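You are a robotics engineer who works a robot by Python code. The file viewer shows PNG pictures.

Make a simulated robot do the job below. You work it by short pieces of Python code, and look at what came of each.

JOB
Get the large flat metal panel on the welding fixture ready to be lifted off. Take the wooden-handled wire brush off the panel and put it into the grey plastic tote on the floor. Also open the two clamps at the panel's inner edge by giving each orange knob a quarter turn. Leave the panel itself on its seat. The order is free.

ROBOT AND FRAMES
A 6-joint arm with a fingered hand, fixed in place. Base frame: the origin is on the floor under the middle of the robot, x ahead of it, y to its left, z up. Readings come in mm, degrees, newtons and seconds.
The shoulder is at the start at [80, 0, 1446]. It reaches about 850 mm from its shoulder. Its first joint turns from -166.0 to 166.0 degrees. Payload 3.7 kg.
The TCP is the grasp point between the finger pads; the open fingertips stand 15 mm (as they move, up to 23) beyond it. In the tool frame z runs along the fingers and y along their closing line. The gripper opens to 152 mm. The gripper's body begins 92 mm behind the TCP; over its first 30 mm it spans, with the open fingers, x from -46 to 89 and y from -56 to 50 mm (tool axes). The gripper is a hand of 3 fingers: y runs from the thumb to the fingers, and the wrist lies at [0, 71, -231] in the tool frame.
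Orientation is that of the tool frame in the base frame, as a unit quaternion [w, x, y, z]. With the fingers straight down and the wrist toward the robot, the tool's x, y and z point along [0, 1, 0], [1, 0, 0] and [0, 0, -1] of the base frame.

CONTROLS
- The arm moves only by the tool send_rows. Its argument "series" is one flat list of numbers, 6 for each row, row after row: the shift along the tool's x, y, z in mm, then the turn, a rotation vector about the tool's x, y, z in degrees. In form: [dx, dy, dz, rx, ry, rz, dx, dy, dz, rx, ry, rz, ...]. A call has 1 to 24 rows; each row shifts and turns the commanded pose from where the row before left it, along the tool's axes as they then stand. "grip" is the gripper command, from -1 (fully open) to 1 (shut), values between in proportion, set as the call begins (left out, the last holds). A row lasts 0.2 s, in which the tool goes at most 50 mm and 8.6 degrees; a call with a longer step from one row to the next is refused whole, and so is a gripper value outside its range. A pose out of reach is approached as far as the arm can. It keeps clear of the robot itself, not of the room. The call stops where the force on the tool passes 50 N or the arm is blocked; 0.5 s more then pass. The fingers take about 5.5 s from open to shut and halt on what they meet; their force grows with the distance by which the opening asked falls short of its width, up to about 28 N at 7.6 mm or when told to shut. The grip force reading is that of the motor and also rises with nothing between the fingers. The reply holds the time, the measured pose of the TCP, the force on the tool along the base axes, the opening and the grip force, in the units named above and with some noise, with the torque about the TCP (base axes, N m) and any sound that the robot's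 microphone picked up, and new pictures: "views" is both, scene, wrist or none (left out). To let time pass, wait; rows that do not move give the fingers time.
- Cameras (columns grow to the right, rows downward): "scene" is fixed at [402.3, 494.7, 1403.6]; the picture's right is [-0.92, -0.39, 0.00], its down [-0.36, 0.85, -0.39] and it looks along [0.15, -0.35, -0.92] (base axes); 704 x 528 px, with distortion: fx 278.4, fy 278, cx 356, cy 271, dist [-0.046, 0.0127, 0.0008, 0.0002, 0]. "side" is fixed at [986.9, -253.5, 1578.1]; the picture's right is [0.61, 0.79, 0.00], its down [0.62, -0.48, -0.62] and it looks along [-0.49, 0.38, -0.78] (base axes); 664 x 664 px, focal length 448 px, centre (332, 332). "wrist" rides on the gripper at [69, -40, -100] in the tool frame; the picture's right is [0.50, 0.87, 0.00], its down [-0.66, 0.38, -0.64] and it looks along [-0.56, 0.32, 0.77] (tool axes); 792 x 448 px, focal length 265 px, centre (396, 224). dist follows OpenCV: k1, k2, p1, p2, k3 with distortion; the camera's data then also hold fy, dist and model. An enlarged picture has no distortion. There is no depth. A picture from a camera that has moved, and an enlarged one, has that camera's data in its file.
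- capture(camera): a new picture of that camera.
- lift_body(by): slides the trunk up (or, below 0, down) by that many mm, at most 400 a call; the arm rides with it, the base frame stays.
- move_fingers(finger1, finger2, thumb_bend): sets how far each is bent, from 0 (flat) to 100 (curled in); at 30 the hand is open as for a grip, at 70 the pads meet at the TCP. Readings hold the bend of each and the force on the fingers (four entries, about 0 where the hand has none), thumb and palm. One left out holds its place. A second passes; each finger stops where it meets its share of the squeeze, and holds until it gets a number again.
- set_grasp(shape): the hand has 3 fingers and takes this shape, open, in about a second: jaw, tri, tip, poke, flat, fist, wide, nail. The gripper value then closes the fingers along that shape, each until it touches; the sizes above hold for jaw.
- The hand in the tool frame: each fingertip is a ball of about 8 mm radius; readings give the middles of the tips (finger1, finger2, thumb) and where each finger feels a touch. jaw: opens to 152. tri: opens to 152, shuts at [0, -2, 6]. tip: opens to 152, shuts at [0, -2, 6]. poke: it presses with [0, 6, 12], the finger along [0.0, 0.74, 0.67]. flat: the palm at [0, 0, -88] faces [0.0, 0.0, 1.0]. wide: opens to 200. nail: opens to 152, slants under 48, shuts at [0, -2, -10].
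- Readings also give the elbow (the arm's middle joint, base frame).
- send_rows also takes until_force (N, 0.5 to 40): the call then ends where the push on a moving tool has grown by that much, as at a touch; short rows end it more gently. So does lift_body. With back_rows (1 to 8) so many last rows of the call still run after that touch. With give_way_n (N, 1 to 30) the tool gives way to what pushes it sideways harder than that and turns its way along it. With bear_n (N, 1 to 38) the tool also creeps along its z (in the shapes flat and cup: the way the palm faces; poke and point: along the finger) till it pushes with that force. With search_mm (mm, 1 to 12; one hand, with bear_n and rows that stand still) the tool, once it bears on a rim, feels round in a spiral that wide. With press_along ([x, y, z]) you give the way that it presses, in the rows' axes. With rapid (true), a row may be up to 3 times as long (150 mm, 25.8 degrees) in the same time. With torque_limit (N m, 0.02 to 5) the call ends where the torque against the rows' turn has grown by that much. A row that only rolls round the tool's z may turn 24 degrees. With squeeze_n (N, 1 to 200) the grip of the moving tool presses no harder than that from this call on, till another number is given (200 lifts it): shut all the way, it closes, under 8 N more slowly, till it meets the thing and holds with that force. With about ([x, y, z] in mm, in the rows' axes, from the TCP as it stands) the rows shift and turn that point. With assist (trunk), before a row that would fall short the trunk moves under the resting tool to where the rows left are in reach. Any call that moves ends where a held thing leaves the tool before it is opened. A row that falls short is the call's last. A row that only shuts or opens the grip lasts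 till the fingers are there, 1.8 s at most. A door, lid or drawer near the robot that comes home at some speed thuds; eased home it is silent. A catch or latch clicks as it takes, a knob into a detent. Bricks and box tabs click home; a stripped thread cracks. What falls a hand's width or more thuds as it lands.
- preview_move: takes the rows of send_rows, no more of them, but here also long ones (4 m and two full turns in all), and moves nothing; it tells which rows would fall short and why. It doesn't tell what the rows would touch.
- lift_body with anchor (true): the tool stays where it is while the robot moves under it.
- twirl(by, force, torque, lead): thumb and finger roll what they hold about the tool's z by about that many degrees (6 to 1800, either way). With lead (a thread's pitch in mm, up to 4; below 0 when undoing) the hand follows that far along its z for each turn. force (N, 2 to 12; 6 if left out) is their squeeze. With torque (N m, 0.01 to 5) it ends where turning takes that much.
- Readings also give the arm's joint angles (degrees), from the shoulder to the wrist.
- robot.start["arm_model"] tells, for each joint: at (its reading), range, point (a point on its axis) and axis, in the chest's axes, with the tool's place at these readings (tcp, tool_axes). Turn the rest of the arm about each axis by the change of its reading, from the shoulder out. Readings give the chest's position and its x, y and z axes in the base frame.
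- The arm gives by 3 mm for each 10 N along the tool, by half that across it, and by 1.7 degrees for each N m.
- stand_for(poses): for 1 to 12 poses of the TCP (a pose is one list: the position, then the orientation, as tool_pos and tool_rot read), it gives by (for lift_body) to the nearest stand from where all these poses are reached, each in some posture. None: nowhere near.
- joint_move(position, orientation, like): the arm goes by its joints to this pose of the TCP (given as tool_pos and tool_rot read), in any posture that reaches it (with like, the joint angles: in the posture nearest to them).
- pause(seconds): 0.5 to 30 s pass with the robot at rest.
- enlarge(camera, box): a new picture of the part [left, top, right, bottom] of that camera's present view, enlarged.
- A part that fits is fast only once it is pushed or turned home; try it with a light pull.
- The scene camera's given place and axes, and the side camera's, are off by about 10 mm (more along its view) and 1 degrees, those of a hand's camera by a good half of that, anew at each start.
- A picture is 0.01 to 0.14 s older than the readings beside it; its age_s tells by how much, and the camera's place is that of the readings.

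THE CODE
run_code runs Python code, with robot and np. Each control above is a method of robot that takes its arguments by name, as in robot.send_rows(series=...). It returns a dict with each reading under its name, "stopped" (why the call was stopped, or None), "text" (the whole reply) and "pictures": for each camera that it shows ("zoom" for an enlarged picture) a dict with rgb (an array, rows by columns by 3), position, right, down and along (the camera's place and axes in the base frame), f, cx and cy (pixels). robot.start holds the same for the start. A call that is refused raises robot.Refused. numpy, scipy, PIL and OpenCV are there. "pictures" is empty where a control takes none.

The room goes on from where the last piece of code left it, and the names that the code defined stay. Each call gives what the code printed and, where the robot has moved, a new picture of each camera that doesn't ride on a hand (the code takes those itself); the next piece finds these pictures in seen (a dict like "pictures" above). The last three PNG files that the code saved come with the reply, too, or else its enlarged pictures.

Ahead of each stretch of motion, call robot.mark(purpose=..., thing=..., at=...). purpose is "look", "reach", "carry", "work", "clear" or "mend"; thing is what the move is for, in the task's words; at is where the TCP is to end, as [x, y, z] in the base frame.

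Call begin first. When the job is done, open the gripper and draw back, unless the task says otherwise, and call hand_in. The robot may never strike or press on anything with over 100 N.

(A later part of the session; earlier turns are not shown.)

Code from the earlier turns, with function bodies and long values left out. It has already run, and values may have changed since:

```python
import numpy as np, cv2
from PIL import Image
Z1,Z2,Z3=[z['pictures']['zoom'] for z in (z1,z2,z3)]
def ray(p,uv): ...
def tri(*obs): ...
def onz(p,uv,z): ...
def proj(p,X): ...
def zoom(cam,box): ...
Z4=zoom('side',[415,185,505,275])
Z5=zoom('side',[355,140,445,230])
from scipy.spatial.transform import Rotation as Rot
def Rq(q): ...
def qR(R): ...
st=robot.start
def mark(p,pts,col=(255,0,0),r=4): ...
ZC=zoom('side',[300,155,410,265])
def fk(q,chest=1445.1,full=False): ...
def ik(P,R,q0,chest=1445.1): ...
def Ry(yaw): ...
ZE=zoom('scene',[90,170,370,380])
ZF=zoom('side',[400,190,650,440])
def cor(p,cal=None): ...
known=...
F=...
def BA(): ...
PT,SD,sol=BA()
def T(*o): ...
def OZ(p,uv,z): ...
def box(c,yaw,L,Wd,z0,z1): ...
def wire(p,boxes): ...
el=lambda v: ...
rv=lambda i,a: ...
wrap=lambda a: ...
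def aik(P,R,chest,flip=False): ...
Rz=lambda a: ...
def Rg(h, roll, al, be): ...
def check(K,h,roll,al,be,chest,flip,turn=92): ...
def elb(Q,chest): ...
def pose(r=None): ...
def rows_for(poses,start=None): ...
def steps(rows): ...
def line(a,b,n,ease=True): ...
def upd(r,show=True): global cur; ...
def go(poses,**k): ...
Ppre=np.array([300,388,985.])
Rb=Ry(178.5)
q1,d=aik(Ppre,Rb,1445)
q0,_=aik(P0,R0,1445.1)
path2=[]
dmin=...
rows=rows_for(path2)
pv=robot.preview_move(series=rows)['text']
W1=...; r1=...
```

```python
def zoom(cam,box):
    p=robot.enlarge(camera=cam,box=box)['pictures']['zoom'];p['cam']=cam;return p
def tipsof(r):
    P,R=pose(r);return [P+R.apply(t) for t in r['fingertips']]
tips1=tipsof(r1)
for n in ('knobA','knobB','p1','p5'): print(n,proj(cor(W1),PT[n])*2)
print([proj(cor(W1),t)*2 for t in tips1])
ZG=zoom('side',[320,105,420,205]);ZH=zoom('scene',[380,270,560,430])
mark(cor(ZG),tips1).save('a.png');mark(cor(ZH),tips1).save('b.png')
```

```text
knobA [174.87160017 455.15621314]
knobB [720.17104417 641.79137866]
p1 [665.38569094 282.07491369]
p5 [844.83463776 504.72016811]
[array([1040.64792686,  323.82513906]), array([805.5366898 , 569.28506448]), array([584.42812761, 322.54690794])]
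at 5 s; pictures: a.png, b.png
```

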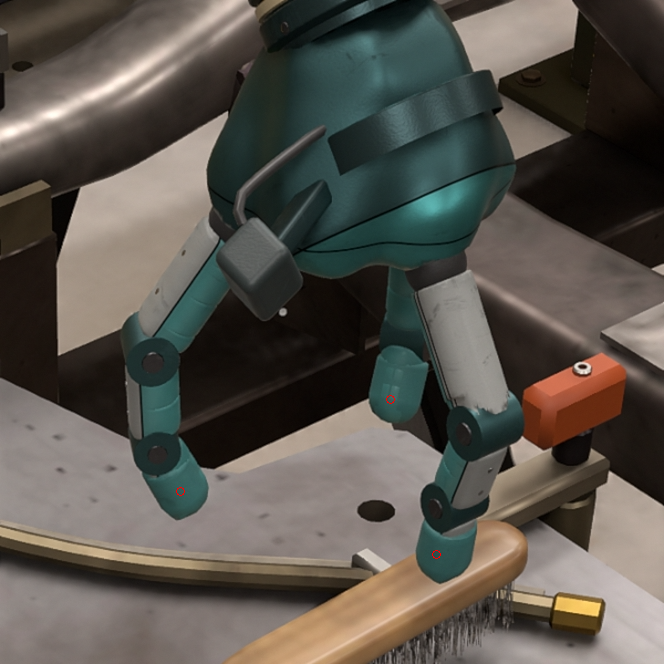

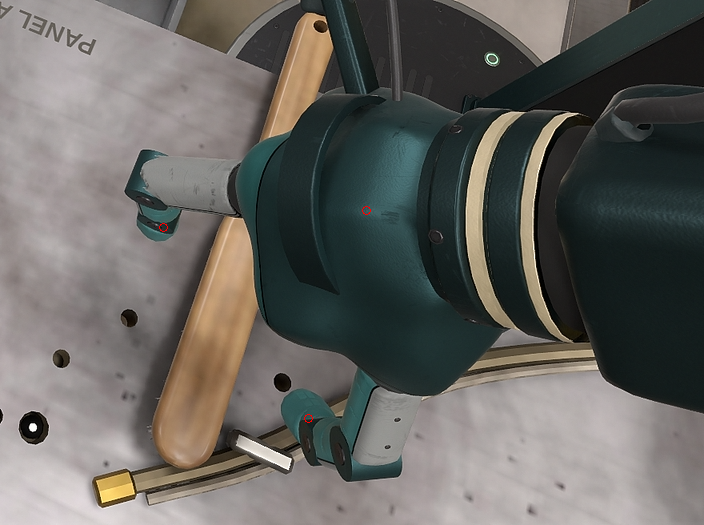

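```python
h2=lambda u,v:(u/2-.25,v/2-.25)
known+= [(ZG,(181,494),tips1[0],3),(ZG,(395,398),tips1[1],3),(ZG,(443,556),tips1[2],3),(ZH,(157,221),tips1[2],3),(ZH,(302,410),tips1[1],3),
         (W1,h2(804,563),tips1[1],1.5),(W1,h2(585,314),tips1[2],2),(W1,h2(1040,317),tips1[0],2)]
F['knobA'].append((W1,h2(203,448)));F['knobB'].append((W1,h2(726,633)));F['p1'].append((W1,h2(675.5,282)));F['p5'].append((W1,h2(849,499)))
F['p6']=[(W1,h2(860,367)),(Z3,(347,402))]
F['br3']=[(Z1,(378,386)),(Z5,(1224-664,320)),(W1,h2(606,555))];F['br2']=[(Z1,(294,342)),(Z4,(209,46)),(W1,h2(526,530))]
PT,SD,sol=BA()
for n in PT: print(n,PT[n].round(1),SD[n].round(1))
print(sol.fun[:50].round(1))
tipb=T((Z3,(247,478)),(ZC,(588,183)));print(tipb)
for z in (908,912,916):
  print(z,[OZ(Z3,uv,z)[:2] for uv in [(284,255),(343,262),(223,450),(281,465)]],[OZ(W1,h2(*uv),z)[:2] for uv in [(803,203),(893,237),(676,432),(757,450)]])
```

```text
cost 18.392323967378243 178 max 2.2782074662521135 3 {'scene': array([-2.88,  3.46, 12.31,  1.59,  0.3 , -0.7 ]), 'side': array([ 4.37, -7.24, -8.2 , -0.75, -0.48,  0.17]), 'wrist': array([-4.96, -1.19,  2.21, -0.34,  0.04, -0.44])} [879.11359605 177.68864762]
knobA [480.4 549.5 927. ] [0.7 0.8 0.8]
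knobB [250.8 564.9 931.9] [0.8 0.9 1. ]
bhole [297.3 224.1 907.1] [0.7 0.6 1. ]
p1 [343.2 420.6 879.2] [0.6 0.6 0.8]
p2 [369.8 454.8 879.1] [0.6 0.7 0.9]
p3 [391.8 494.8 879.1] [0.6 0.8 0.9]
p4 [370.8 491.5 879.2] [0.6 0.8 0.9]
p5 [215.7 492.1 879. ] [0.8 0.8 0.9]
pc [595.6 246.2 879. ] [0.9 0.9 0.9]
q6 [774.2 287.8 879.8] [1.1 1.1 1.3]
blk [943.7 470.7 899.8] [1.5 1.4 1.6]
bush [724.4 573.9 955.7] [1.2 1.2 1.3]
h1 [675.3 476.5 982.4] [1.1 1.  1.1]
h2 [675.5 494.6 982.6] [1.1 1.1 1.2]
xm [380.8 634.7 918.3] [0.8 1.1 1.4]
t1 [ 338.2 -274.3  177.4] [2.7 2.8 5.5]
t2 [ 722.5 -273.6  178. ] [2.4 2.7 5.4]
t3 [723.3   9.4 177.7] [2.5 2.3 5.7]
mat [ -292.2 -1197.3     2.8] [5.1 7.8 4. ]
mat2 [ -379.2 -1095.8    19.5] [10.5 18.  15. ]
label [ -571.5 -2056.    109.6] [16.5 40.2 19.4]
leg [  616.5 -1599.5     2.1] [4.8 9.8 4. ]
p6 [257.2 418.2 879.1] [0.7 0.7 0.9]
br3 [320.9 590.6 888.6] [0.7 1.  1.1]
br2 [365.5 590.9 888.5] [0.7 1.  1. ]
[-0.4  0.5  1.   2.3  0.4 -1.   0.6 -1.  -0.7 -1.1 -0.7  0.2 -1.2 -0.3
  0.3 -0.8  0.1 -1.1  0.2 -0.6 -1.1 -0.3 -0.8 -0.4 -0.6  0.1  0.2 -0.1
 -0.8 -1.2  1.  -1.3 -0.9 -1.1  1.2 -0.9 -0.2  0.2 -0.9 -0.7  0.7 -0.5
  0.2  0.1  0.1 -0.   0.4  0.4 -0.6  0.6]
(array([305.7, 477.7, 922.3]), [0.9, 0.9])
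908 [array([317.8, 363.5]), array([286.7, 354. ]), array([317. , 469.5]), array([288. , 464.2])] [array([317.7, 363.9]), array([287.3, 358.9]), array([319.9, 468.6]), array([285.7, 461. ])]
912 [array([318.5, 364.6]), array([287.7, 355.1]), array([317.8, 469.7]), array([288.9, 464.4])] [array([318.3, 362.9]), array([288.6, 358.1]), array([320.4, 465.2]), array([287. , 457.8])]
916 [array([319.2, 365.7]), array([288.7, 356.3]), array([318.5, 469.9]), array([289.9, 464.7])] [array([318.9, 362. ]), array([289.9, 357.3]), array([321. , 461.8]), array([288.4, 454.6])]
at 5 s; pictures: none, as the robot has not moved
```

```python
Pg=np.array([295.7,392,915.5]);Rb=Ry(180)
robot.mark(purpose='reach',thing='wooden-handled wire brush',at=Pg.tolist())
r=go(line(pose(),(Pg,Rb),6),grip=-0.1,views='wrist');r2=r
W2=r['pictures']['wrist'];W2['cam']='wrist';tips2=tipsof(r);print(tips2)
mark(cor(W2),tips2+[PT[n] for n in ('knobA','knobB','p1','p2','p3','p4','p5','p6')],r=2).resize((1584,896),Image.LANCZOS).save('a.png')
ZI=zoom('side',[315,145,415,245]);mark(cor(ZI),tips2).save('b.png')
```

```text
t: 7.0
tool_pos: [294.1, 390.2, 916.7]
tool_rot: [-0.001, -0.706, 0.708, -0.001]
wrist_force: [-0.5, -0.7, 0.2]
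moment: [-0.01, -0.02, -0.04]
width: 83.1
gripper_force: 0.1
shape: jaw
bend: [48.0, 48.0, 48.0]
finger forces: [0.1, 0.1, 0.1, 0.0, 0.1, 0.0]
fingertips: [[43.1, 25.3, 6.1], [-43.3, 25.2, 6.2], [0.4, -50.2, 5.6]]
joint angles: [-69.8, 20.5, 0.0, 79.0, -37.3, -84.9, -111.7]
elbow: [134.1, 144.6, 1139.6]
joints allow a turn about the tool's z of: [70.0, -50.0]
trunk travel left (down, up): [-806.0, 34.0]
chest position: [-0.4, 0.9, 1445.1]
chest axes: [[1.0, 0.0, 0.0], [0.0, 1.0, -0.0002], [0.0, 0.0002, 1.0]]
[array([268.67815369, 347.15465869, 910.72184631]), array([269.02256492, 433.55340151, 910.37743508]), array([344.2986452 , 389.64215376, 911.1013548 ])]
at 7 s; pictures: scene, side, a.png, b.png
```

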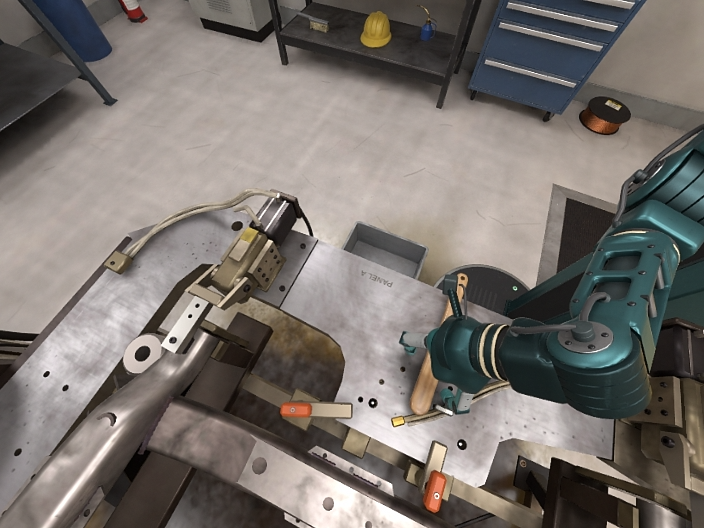

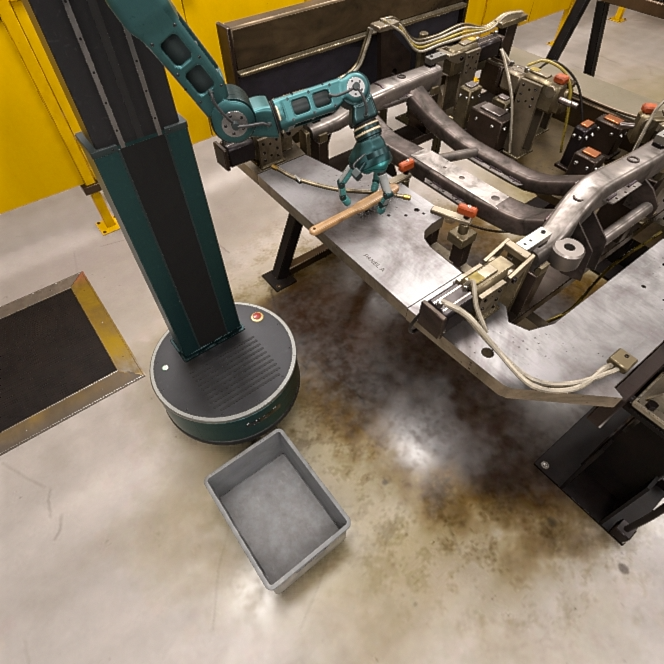

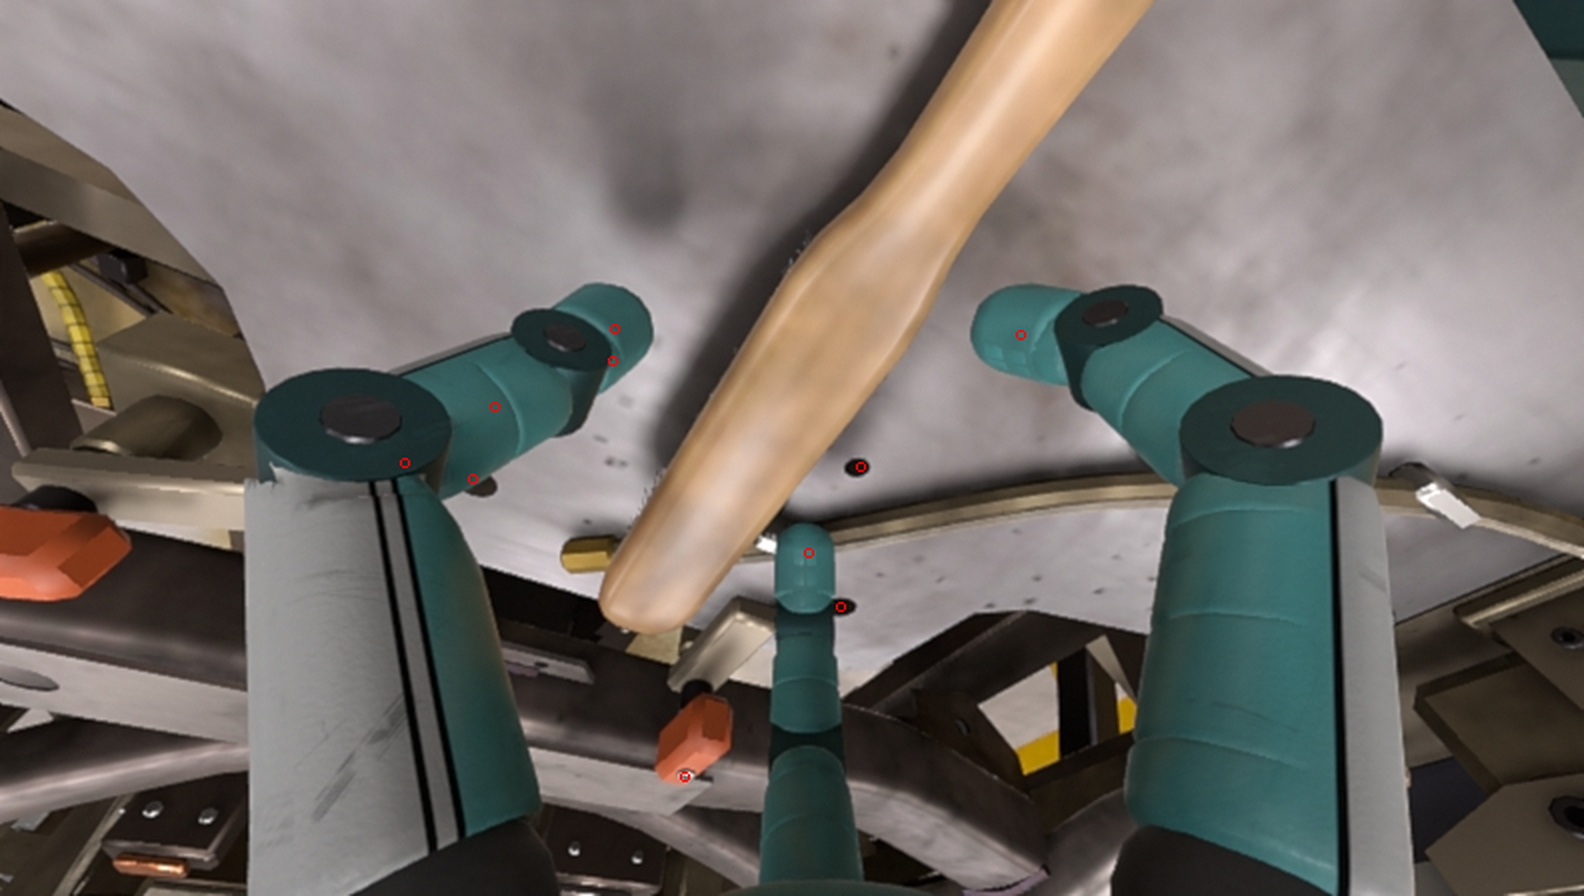

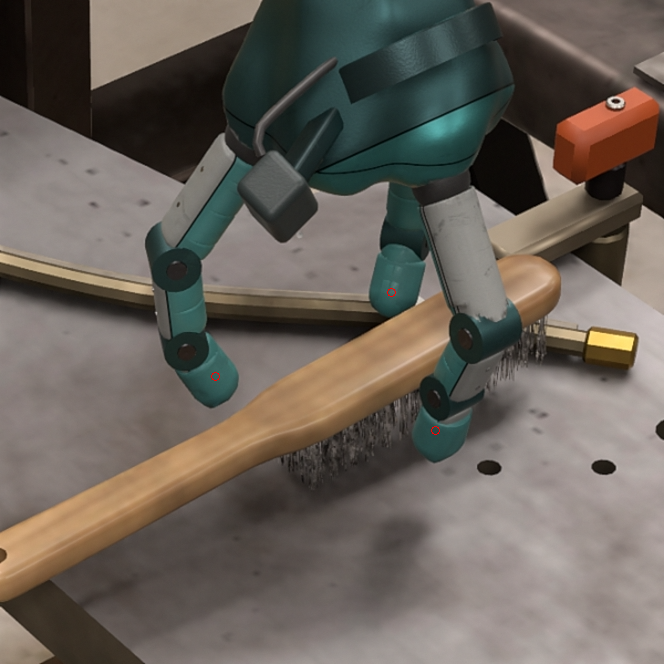

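```python
def integrate(start,rows):
    P,R=start;P=np.array(P,float)
    for a in np.array(rows).reshape(-1,6):
        P=P+R.apply(a[:3]);R=R*Rot.from_rotvec(np.radians(a[3:]))
    return P,R
cmd=integrate((Ppre,Ry(178.5)),rows_for([(Pg,Rb)],pose(r1)));print(cmd[0])
def go(poses,show=True,**k):
    global cmd
    r=upd(robot.send_rows(series=rows_for(poses,cmd),**k),show)
    cmd=(np.array(poses[-1][0],float),poses[-1][1]) if not r['stopped'] else pose(r)
    return r
def prev(poses):
    rows=rows_for(poses,cmd);t=robot.preview_move(series=rows)['text'];print(steps(rows),t);return 'every row is in reach' in t
Pg=np.array([295.3,391,915.2])
r=go(line(cmd,(Pg,Rb),2)+[(Pg,Rb)]*9,grip=1,squeeze_n=18,views='wrist');r3=r
W3=r['pictures']['wrist'];W3['cam']='wrist';tips3=tipsof(r);print(tips3)
mark(cor(W3),tips3,r=2).resize((1584,896),Image.LANCZOS).save('a.png')
ZJ=zoom('side',[315,145,415,245]);mark(cor(ZJ),tips3).save('b.png')
```

```text
[293.80249177 389.58977663 916.517     ]
t: 9.6
tool_pos: [296.8, 391.5, 915.4]
tool_rot: [-0.001, -0.706, 0.708, -0.001]
wrist_force: [-0.9, -0.2, 0.3]
mean force: [-0.08, -0.31, 0.14]
moment: [-0.01, 0.01, -0.02]
width: 40.5
gripper_force: 0.0
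shape: jaw
bend: [62.0, 59.0, 58.0]
finger forces: [1.9, 0.0, 0.1, 0.0, 1.6, 0.0]
fingertips: [[20.5, 11.0, 7.7], [-25.4, 14.0, 6.0], [0.2, -31.8, 6.3]]
touch: [[19.8, 4.6, 6.5], -, [-0.3, -24.7, 6.0]]
joint angles: [-69.6, 20.7, 0.0, 78.4, -37.3, -84.5, -111.5]
elbow: [132.5, 145.9, 1140.2]
joints allow a turn about the tool's z of: [70.0, -50.0]
trunk travel left (down, up): [-806.0, 34.0]
chest position: [-0.5, 0.7, 1445.1]
chest axes: [[1.0, 0.0, 0.0001], [0.0, 1.0, 0.0], [-0.0001, 0.0, 1.0]]
[array([285.74202192, 371.00949923, 907.75797808]), array([282.87188462, 416.92242748, 909.32811538]), array([328.59928179, 391.19222268, 909.10071821])]
at 10 s; pictures: scene, side, a.png, b.png
```

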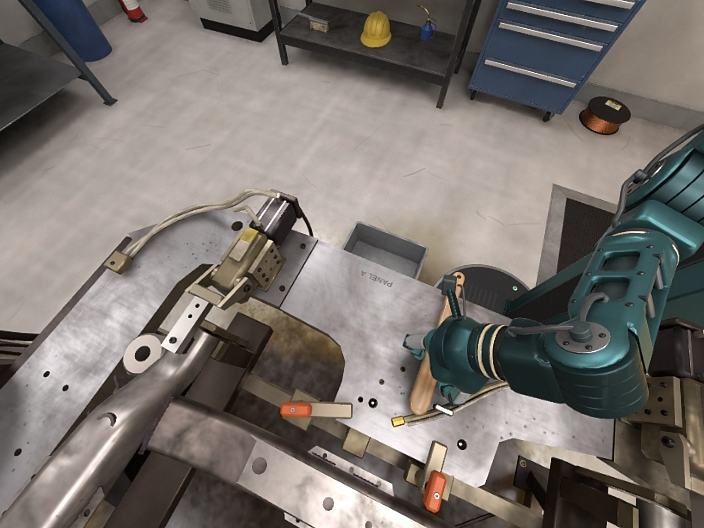

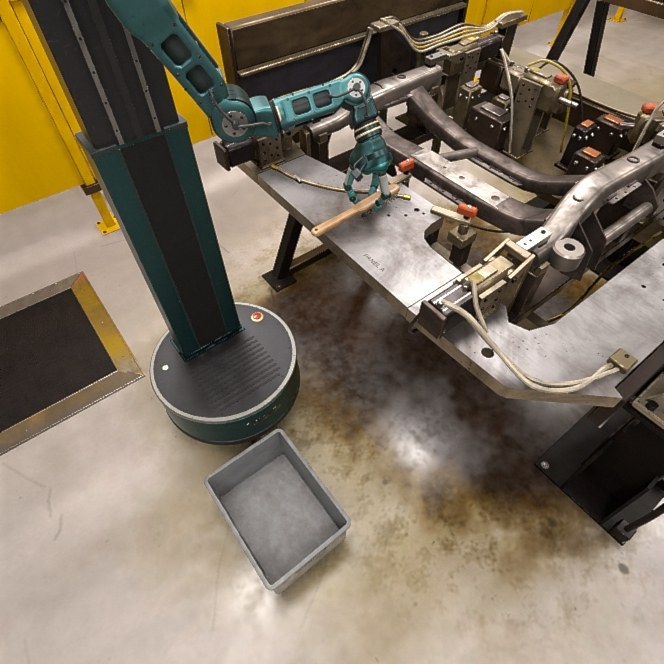

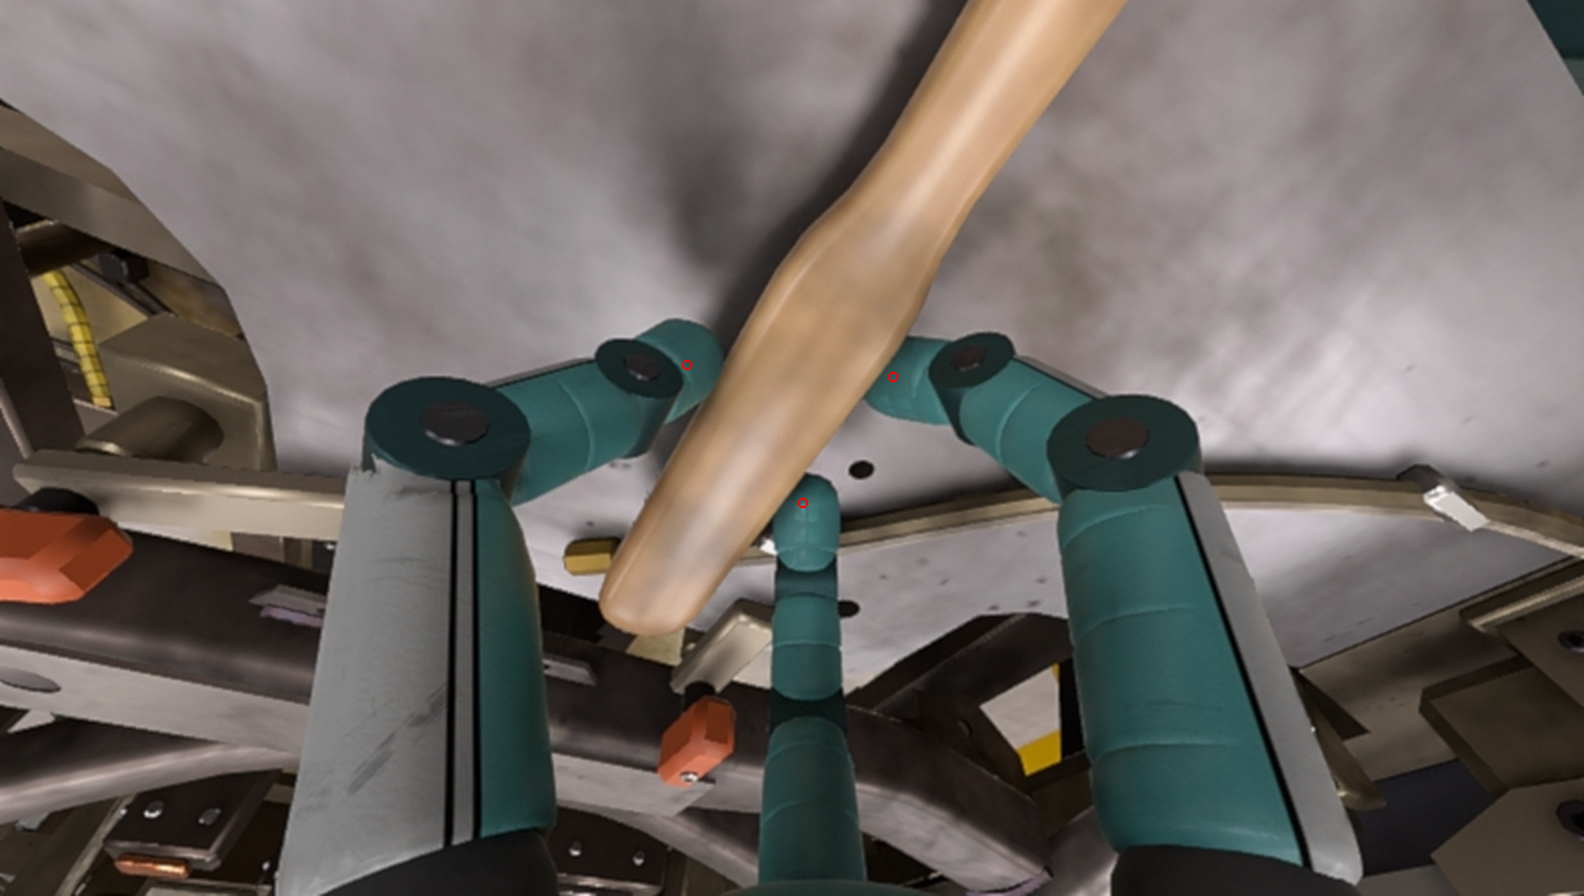

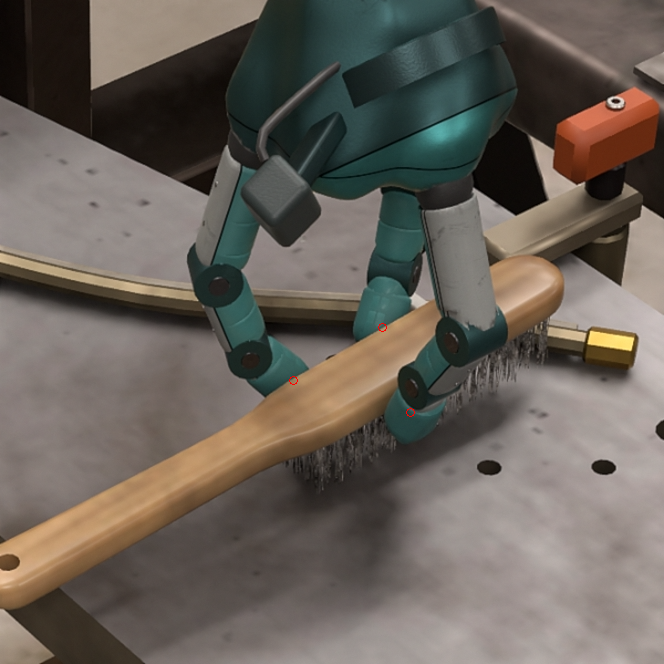

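```python
r=upd(robot.pause(seconds=0.6))
W3=robot.capture(camera='wrist')['pictures']['wrist'];W3['cam']='wrist';tips3=tipsof(r);print(tips3)
mark(cor(W3),tips3,r=2).resize((1584,896),Image.LANCZOS).save('a.png')
ZJ=zoom('side',[315,145,415,245]);mark(cor(ZJ),tips3).save('b.png')
```

```text
t: 10.2
tool_pos: [297.0, 391.6, 915.0]
tool_rot: [-0.001, -0.706, 0.708, -0.001]
wrist_force: [0.4, 0.4, -0.7]
mean force: [-0.29, -0.14, 0.3]
moment: [0.01, -0.02, 0.03]
width: 37.9
gripper_force: 17.8
shape: jaw
bend: [65.0, 64.0, 57.0]
finger forces: [7.8, 2.8, 0.1, 0.1, 10.6, 0.1]
fingertips: [[15.4, 8.9, 5.5], [-17.7, 9.6, 3.9], [0.2, -31.8, 6.3]]
touch: [[15.2, 3.5, 6.3], [-18.2, 4.1, 4.1], [0.5, -27.0, 6.9]]
joint angles: [-69.6, 20.7, 0.0, 78.4, -37.3, -84.5, -111.5]
elbow: [132.5, 145.9, 1140.2]
trunk travel left (down, up): [-806.0, 34.0]
chest position: [-0.3, 0.8, 1445.1]
chest axes: [[1.0, 0.0, -0.0001], [0.0, 1.0, -0.0002], [0.0001, 0.0002, 1.0]]
[array([288.05644942, 376.2097413 , 909.54355058]), array([287.45009333, 409.31598276, 911.04990667]), array([328.79928179, 391.29222268, 908.70071821])]
at 10 s; pictures: scene, side, a.png, b.png
```

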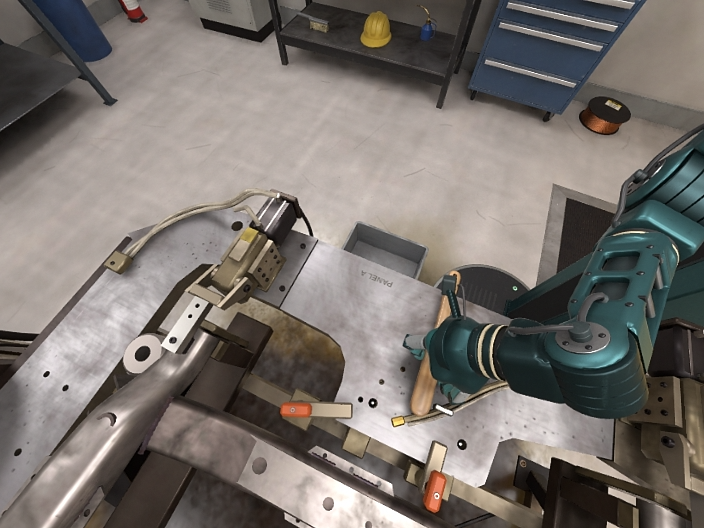

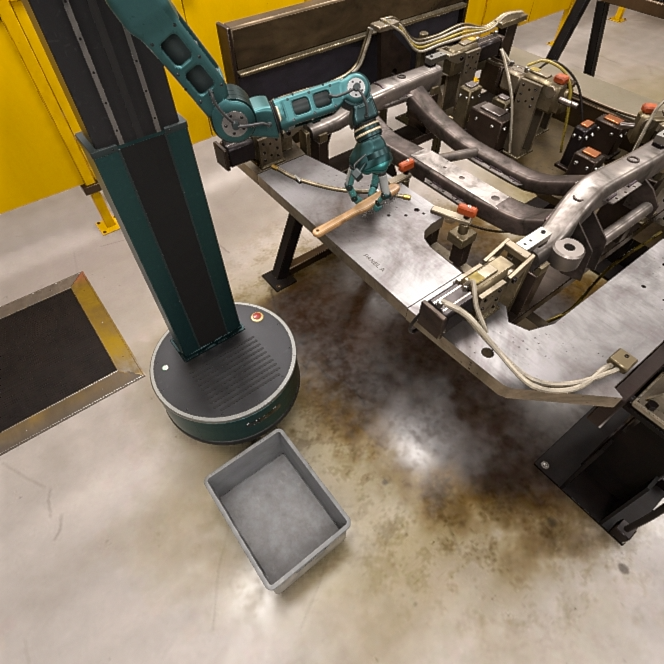

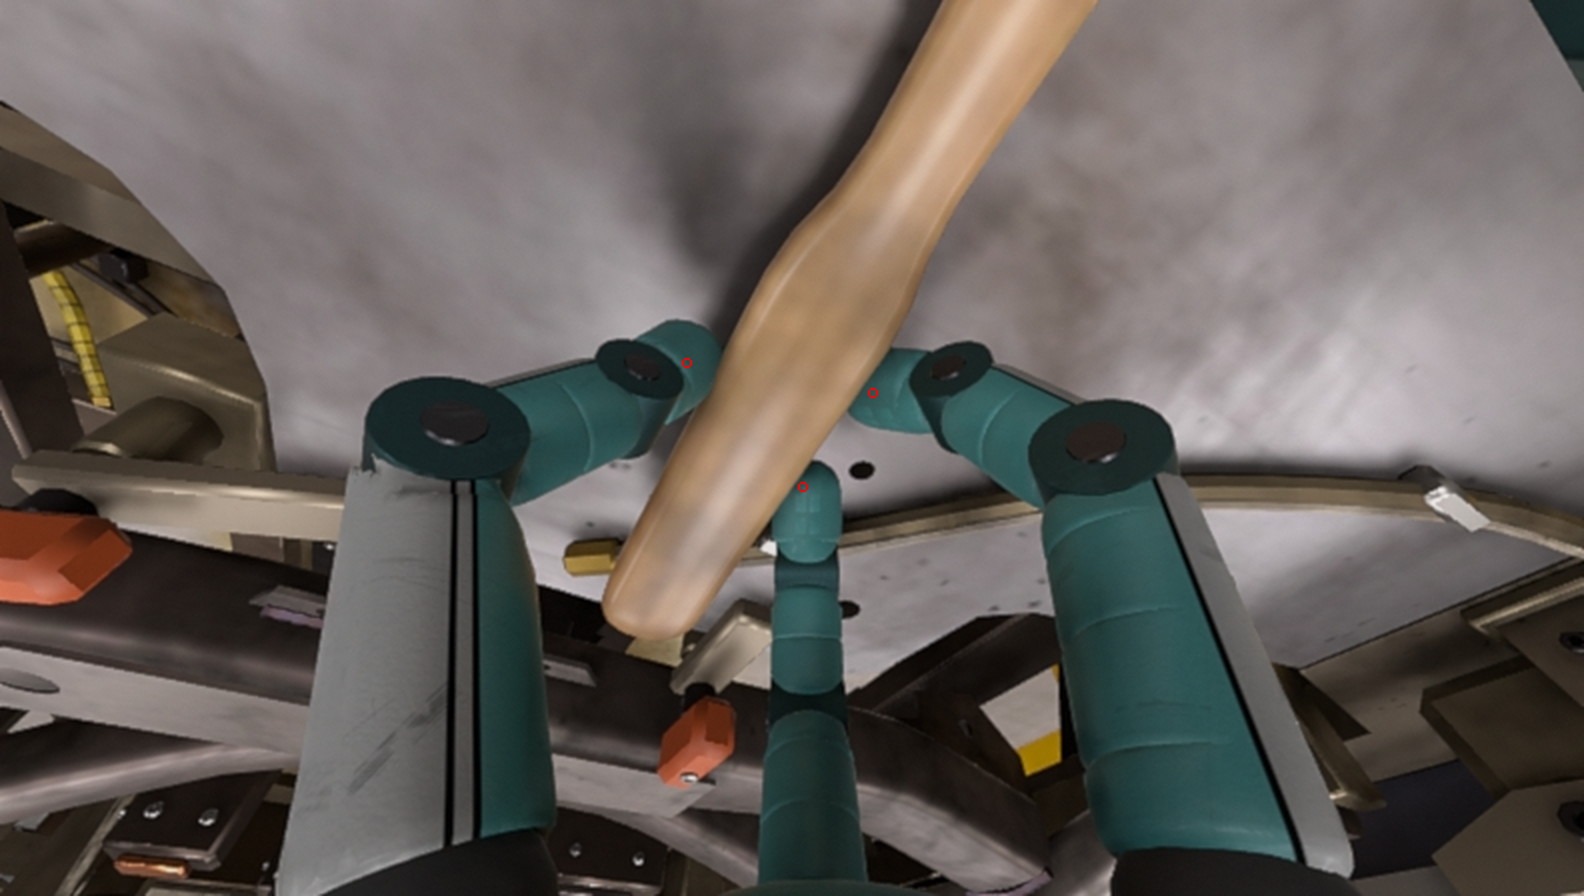

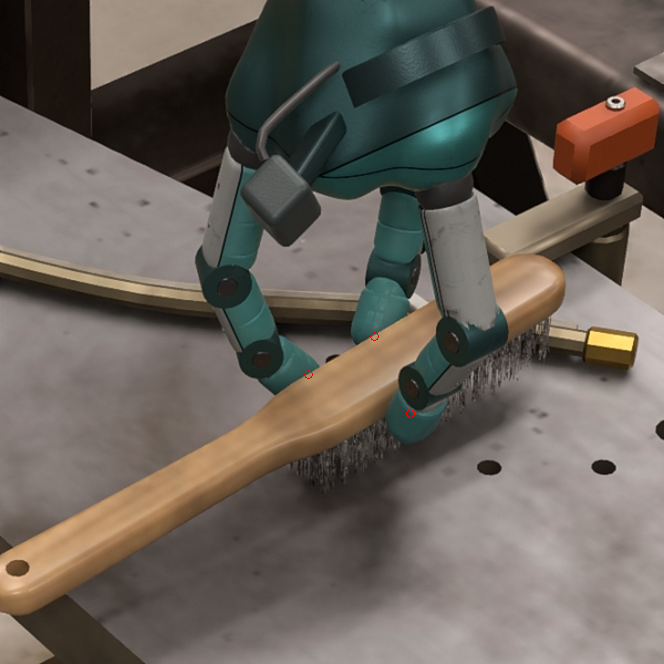

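```python
def bez(pts,t):
    pts=[np.array(p,float) for p in pts]
    while len(pts)>1: pts=[a+(b-a)*t for a,b in zip(pts,pts[1:])]
    return pts[0]
def ease(n): 
    ts=np.arange(1,n+1)/n;return .4*ts+.6*(3*ts**2-2*ts**3)
Pl=np.array([296,390,960.]);Pt=np.array([560,-112,875.]);Rt=Ry(105)
lift=line(cmd,(Pl,Rb),5)
carry=[(bez([Pl,[310,370,1000],[480,120,1000],[545,-80,920],Pt],t),Ry(180-75*t)) for t in ease(19)]
for p,r_ in carry[::2]:
    q,d=aik(p,r_,1445);print(p.round(),q.round(),round(d),(p+r_.apply([170,-11,15])).round(),(p+r_.apply([-88,-11,36])).round())
print(robot.stand_for(poses=[[560,-112,36]+qR(Rt)])['text'])
if prev(lift+carry):
    robot.mark(purpose='carry',thing='wooden-handled wire brush',at=[560,-112,45])
    r=go(lift,views='wrist')
    Image.fromarray(r['pictures']['wrist']['rgb']).save('a.png')
    Image.fromarray(zoom('side',[300,130,420,250])['rgb']).save('b.png')
```

```text
[298. 387. 964.] [ -69.   22.    0.   88.  -38.  -93. -117.] 486 [303. 217. 949.] [312. 475. 928.]
[311. 368. 974.] [ -67.   21.    0.   91.  -39.  -97. -116.] 476 [299. 198. 959.] [333. 454. 938.]
[339. 323. 982.] [ -61.   18.    0.   97.  -40. -101. -116.] 456 [304. 157. 967.] [374. 405. 946.]
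[383. 251. 983.] [ -50.   15.    0.  103.  -39. -102. -119.] 435 [322.  92. 968.] [430. 326. 947.]
[435. 159. 974.] [ -34.   12.    0.  104.  -37.  -98. -123.] 431 [346.  13. 959.] [494. 225. 938.]
[483.  65. 955.] [ -18.   14.    0.   98.  -35.  -91. -124.] 453 [370. -63. 940.] [553. 119. 919.]
[520. -15. 930.] [  -6.   18.    0.   86.  -34.  -83. -121.] 492 [ 387. -122.  915.] [598.  26. 894.]
[543. -71. 906.] [   1.   23.    0.   72.  -36.  -77. -115.] 531 [ 396. -156.  891.] [627. -41. 870.]
[ 555. -101.  887.] [   4.   28.    0.   60.  -38.  -73. -107.] 559 [ 399. -168.  872.] [642. -82. 851.]
[ 560. -112.  875.] [   5.   32.    0.   51.  -39.  -72. -101.] 575 [ 399. -167.  860.] [ 648. -100.  839.]
by: None
(24, np.float64(54.7), np.float64(5.13)) every row is in reach
fingertips at the last pose, as now bent (base frame): [[544.0, -107.0, 870.0], [576.0, -97.0, 872.0], [569.0, -143.0, 870.0]]
t: 11.7
tool_pos: [297.1, 390.7, 959.8]
tool_rot: [-0.001, -0.706, 0.708, 0.0]
wrist_force: [-0.6, -0.5, -0.9]
moment: [-0.01, -0.02, 0.03]
width: 36.5
gripper_force: 18.3
shape: jaw
bend: [69.0, 70.0, 57.0]
finger forces: [13.5, 6.6, 0.0, 0.0, 20.3, 0.0]
fingertips: [[10.9, 7.0, 3.9], [-11.1, 5.7, 1.0], [-0.7, -33.9, 7.1]]
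touch: [[11.5, 1.1, 4.6], [-11.6, -0.1, 1.7], [0.0, -28.6, 5.8]]
joint angles: [-69.4, 21.5, 0.0, 86.9, -37.0, -91.8, -117.3]
elbow: [134.3, 148.2, 1143.4]
joints allow a turn about the tool's z of: [40.0, -50.0]
trunk travel left (down, up): [-806.0, 34.0]
chest position: [-0.4, 0.9, 1445.1]
chest axes: [[1.0, 0.0, 0.0], [0.0, 1.0, -0.0002], [0.0, 0.0002, 1.0]]
at 12 s; pictures: scene, side, a.png, b.png
```

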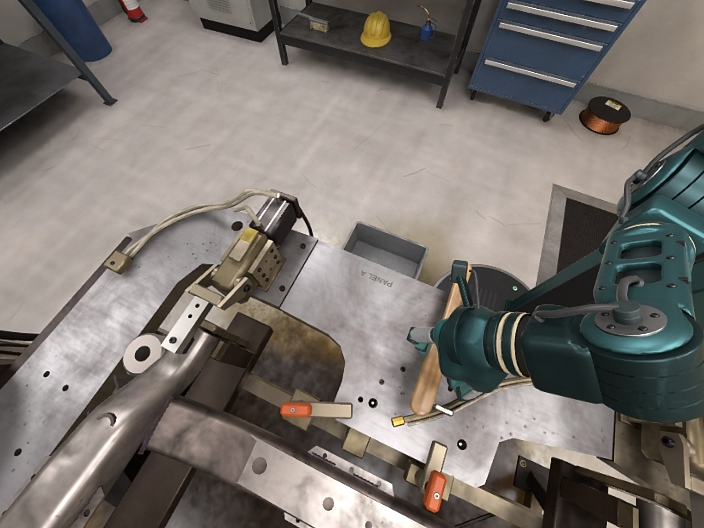

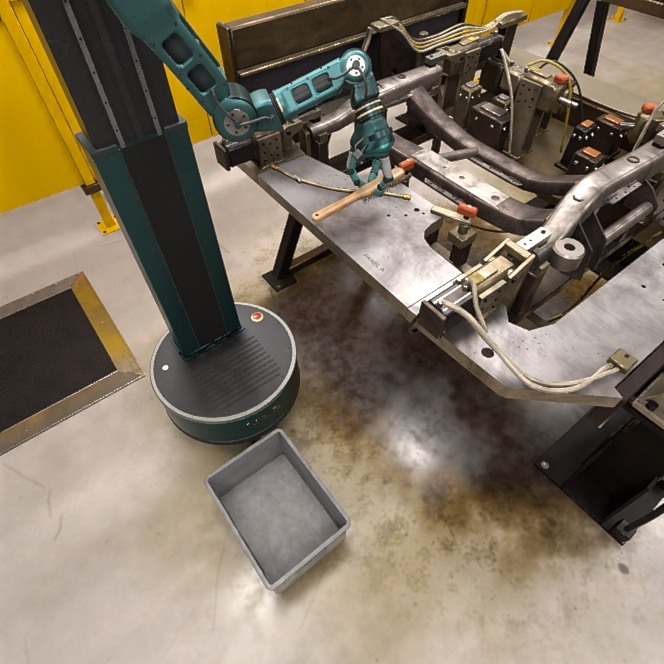

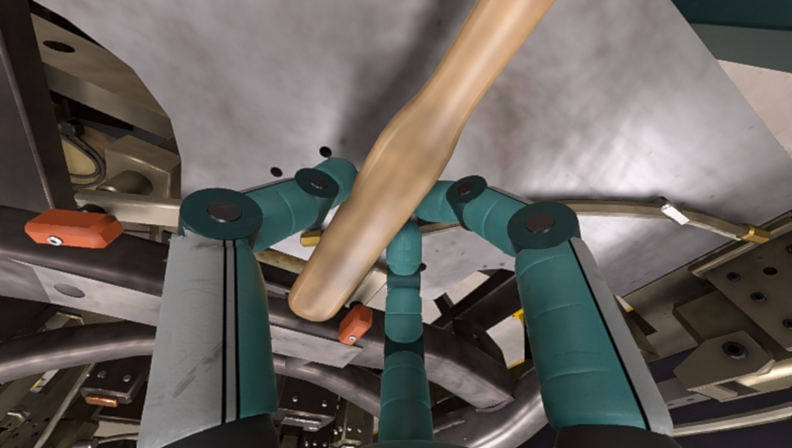

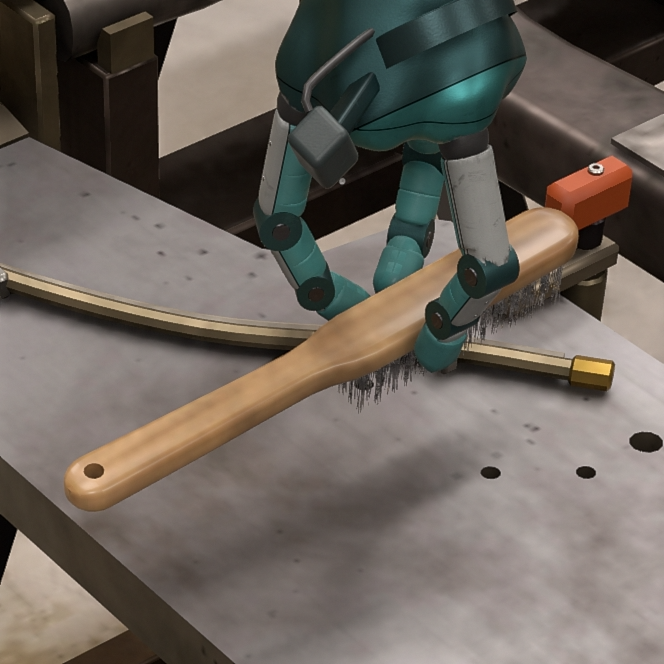

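```python
W4=r['pictures']['wrist'];W4['cam']='wrist';r4=r
ZK=zoom('side',[300,130,420,250])
WA=zoom('wrist',[10,185,150,265]);WB=zoom('wrist',[290,280,430,360])
Image.fromarray(np.vstack([WA['rgb'],WB['rgb']])).save('a.png')
for yaw in (75,90,105,120):
    for x in (520,545,570):
        print(yaw,x,[(z,robot.stand_for(poses=[[x,-115,z]+qR(Ry(yaw))])['text']) for z in (40,60,90,130)],round(aik([x,-115,40],Ry(yaw),640)[1]))
```

```text
75 520 [(40, 'by: None'), (60, 'by: None'), (90, 'by: -800.0'), (130, 'by: -800.0')] 591
75 545 [(40, 'by: None'), (60, 'by: None'), (90, 'by: None'), (130, 'by: -800.0')] 610
75 570 [(40, 'by: None'), (60, 'by: None'), (90, 'by: None'), (130, 'by: None')] 630
90 520 [(40, 'by: None'), (60, 'by: -800.0'), (90, 'by: -800.0'), (130, 'by: -800.0')] 576
90 545 [(40, 'by: None'), (60, 'by: None'), (90, 'by: -800.0'), (130, 'by: -800.0')] 596
90 570 [(40, 'by: None'), (60, 'by: None'), (90, 'by: None'), (130, 'by: -800.0')] 615
105 520 [(40, 'by: -800.0'), (60, 'by: -800.0'), (90, 'by: -800.0'), (130, 'by: -800.0')] 563
105 545 [(40, 'by: None'), (60, 'by: -800.0'), (90, 'by: -800.0'), (130, 'by: -800.0')] 582
105 570 [(40, 'by: None'), (60, 'by: None'), (90, 'by: -800.0'), (130, 'by: -800.0')] 601
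120 520 [(40, 'by: -800.0'), (60, 'by: -800.0'), (90, 'by: -800.0'), (130, 'by: -800.0')] 551
120 545 [(40, 'by: -800.0'), (60, 'by: -800.0'), (90, 'by: -800.0'), (130, 'by: -800.0')] 569
120 570 [(40, 'by: None'), (60, 'by: None'), (90, 'by: -800.0'), (130, 'by: -800.0')] 588
at 12 s; pictures: scene, side, a.png
```

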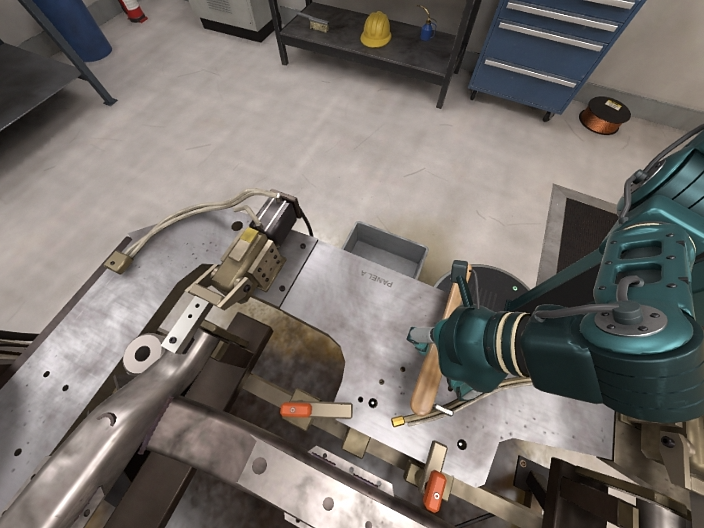

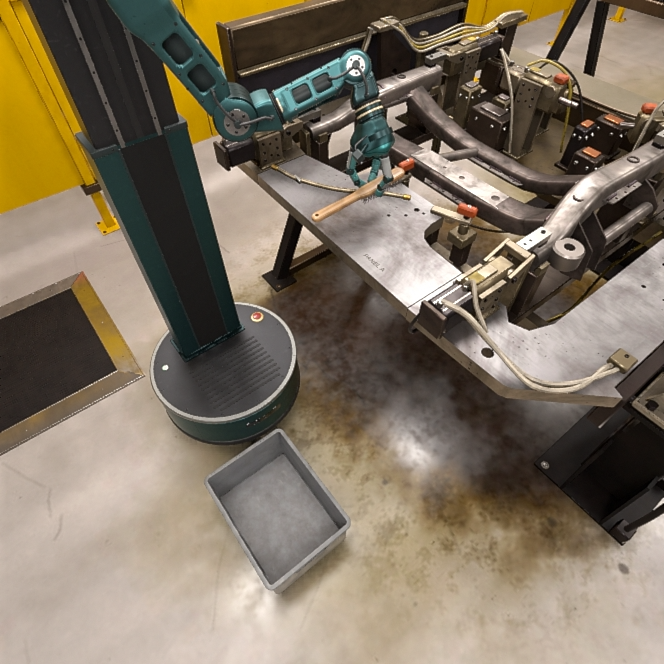

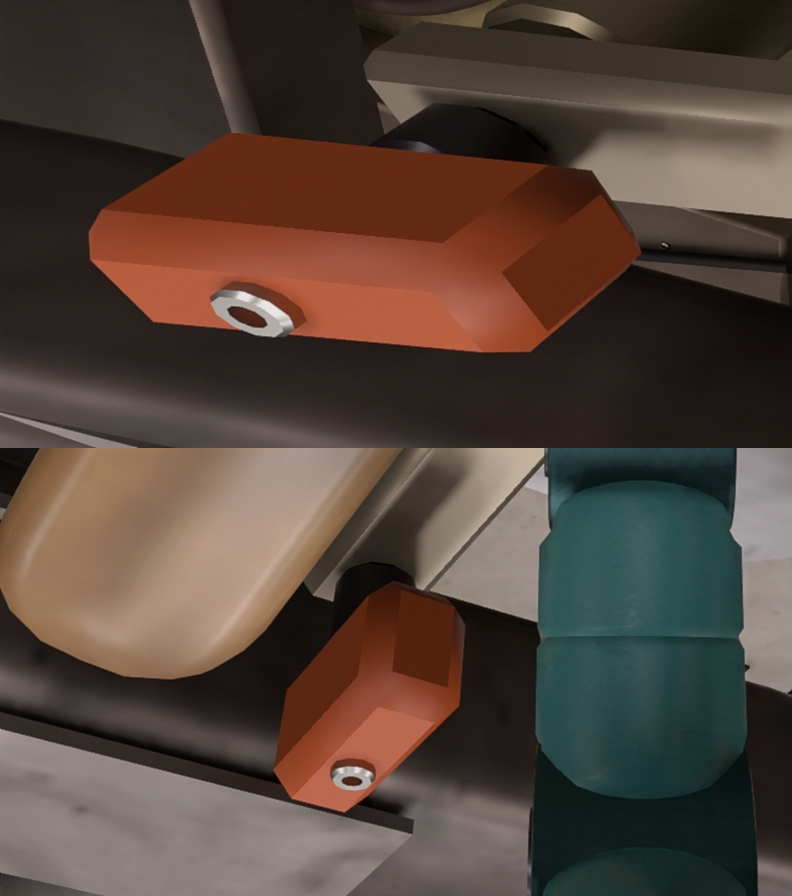

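```python
Pt=np.array([540,-103,872.]);Rt=Ry(118)
print(robot.stand_for(poses=[[540,-103,40]+qR(Rt)])['text'])
carry=[(bez([Pl,[310,370,1005],[470,120,1005],[530,-70,920],Pt],t),Ry(180-62*t)) for t in ease(24)]
if prev(carry):
    robot.mark(purpose='carry',thing='wooden-handled wire brush',at=[540,-103,42])
    r=go(carry)
    if not r['stopped'] and r['gripper_force']>10:
        r=upd(robot.lift_body(by=-400))
        W5=robot.capture(camera='wrist')['pictures']['wrist'];W5['cam']='wrist'
        mark(cor(W5),[PT['t1'],PT['t2'],PT['t3']]).resize((1584,896),Image.LANCZOS).save('a.png')
```

```text
by: -800.0
(24, np.float64(42.2), np.float64(3.35)) every row is in reach
fingertips at the last pose, as now bent (base frame): [[528.0, -102.0, 869.0], [547.0, -93.0, 872.0], [557.0, -133.0, 866.0]]
t: 17.0
tool_pos: [541.8, -103.4, 873.4]
tool_rot: [0.001, -0.241, 0.971, -0.001]
wrist_force: [-0.2, -0.4, -1.9]
moment: [0.02, 0.0, 0.01]
width: 37.0
gripper_force: 17.7
shape: jaw
bend: [68.0, 70.0, 57.0]
finger forces: [15.0, 6.0, 0.1, 0.1, 21.0, 0.0]
fingertips: [[12.5, 6.7, 4.7], [-11.8, 7.9, 1.0], [-0.4, -33.5, 5.8]]
touch: [[11.8, 0.8, 4.8], [-12.4, 1.6, 2.1], [0.1, -29.0, 5.5]]
joint angles: [5.4, 23.7, 0.0, 64.4, -35.5, -67.7, -115.4]
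elbow: [247.1, -16.8, 1150.6]
joints allow a turn about the tool's z of: [60.0, -40.0]
trunk travel left (down, up): [-806.0, 34.0]
chest position: [0.0, 0.4, 1445.1]
chest axes: [[1.0, 0.0, -0.0003], [0.0, 1.0, 0.0001], [0.0003, -0.0001, 1.0]]
t: 22.6
tool_pos: [541.9, -102.7, 473.5]
tool_rot: [0.001, -0.241, 0.971, -0.001]
wrist_force: [0.0, 0.5, -1.2]
moment: [0.02, -0.01, 0.01]
width: 37.9
gripper_force: 18.7
shape: jaw
bend: [68.0, 69.0, 56.0]
finger forces: [16.4, 6.2, 0.0, 0.0, 22.6, 0.0]
fingertips: [[12.5, 6.7, 4.7], [-11.8, 7.9, 1.0], [-0.4, -33.5, 5.8]]
touch: [[12.2, 1.0, 4.9], [-11.9, 1.5, 2.0], [0.2, -29.5, 5.1]]
joint angles: [5.4, 23.6, 0.0, 64.4, -35.5, -67.6, -115.4]
elbow: [247.0, -16.0, 747.8]
trunk travel left (down, up): [-406.0, 434.0]
chest position: [0.6, 1.2, 1046.0]
chest axes: [[1.0, 0.0, -0.0002], [0.0, 1.0, 0.0], [0.0002, 0.0, 1.0]]
at 23 s; pictures: scene, side, a.png
```

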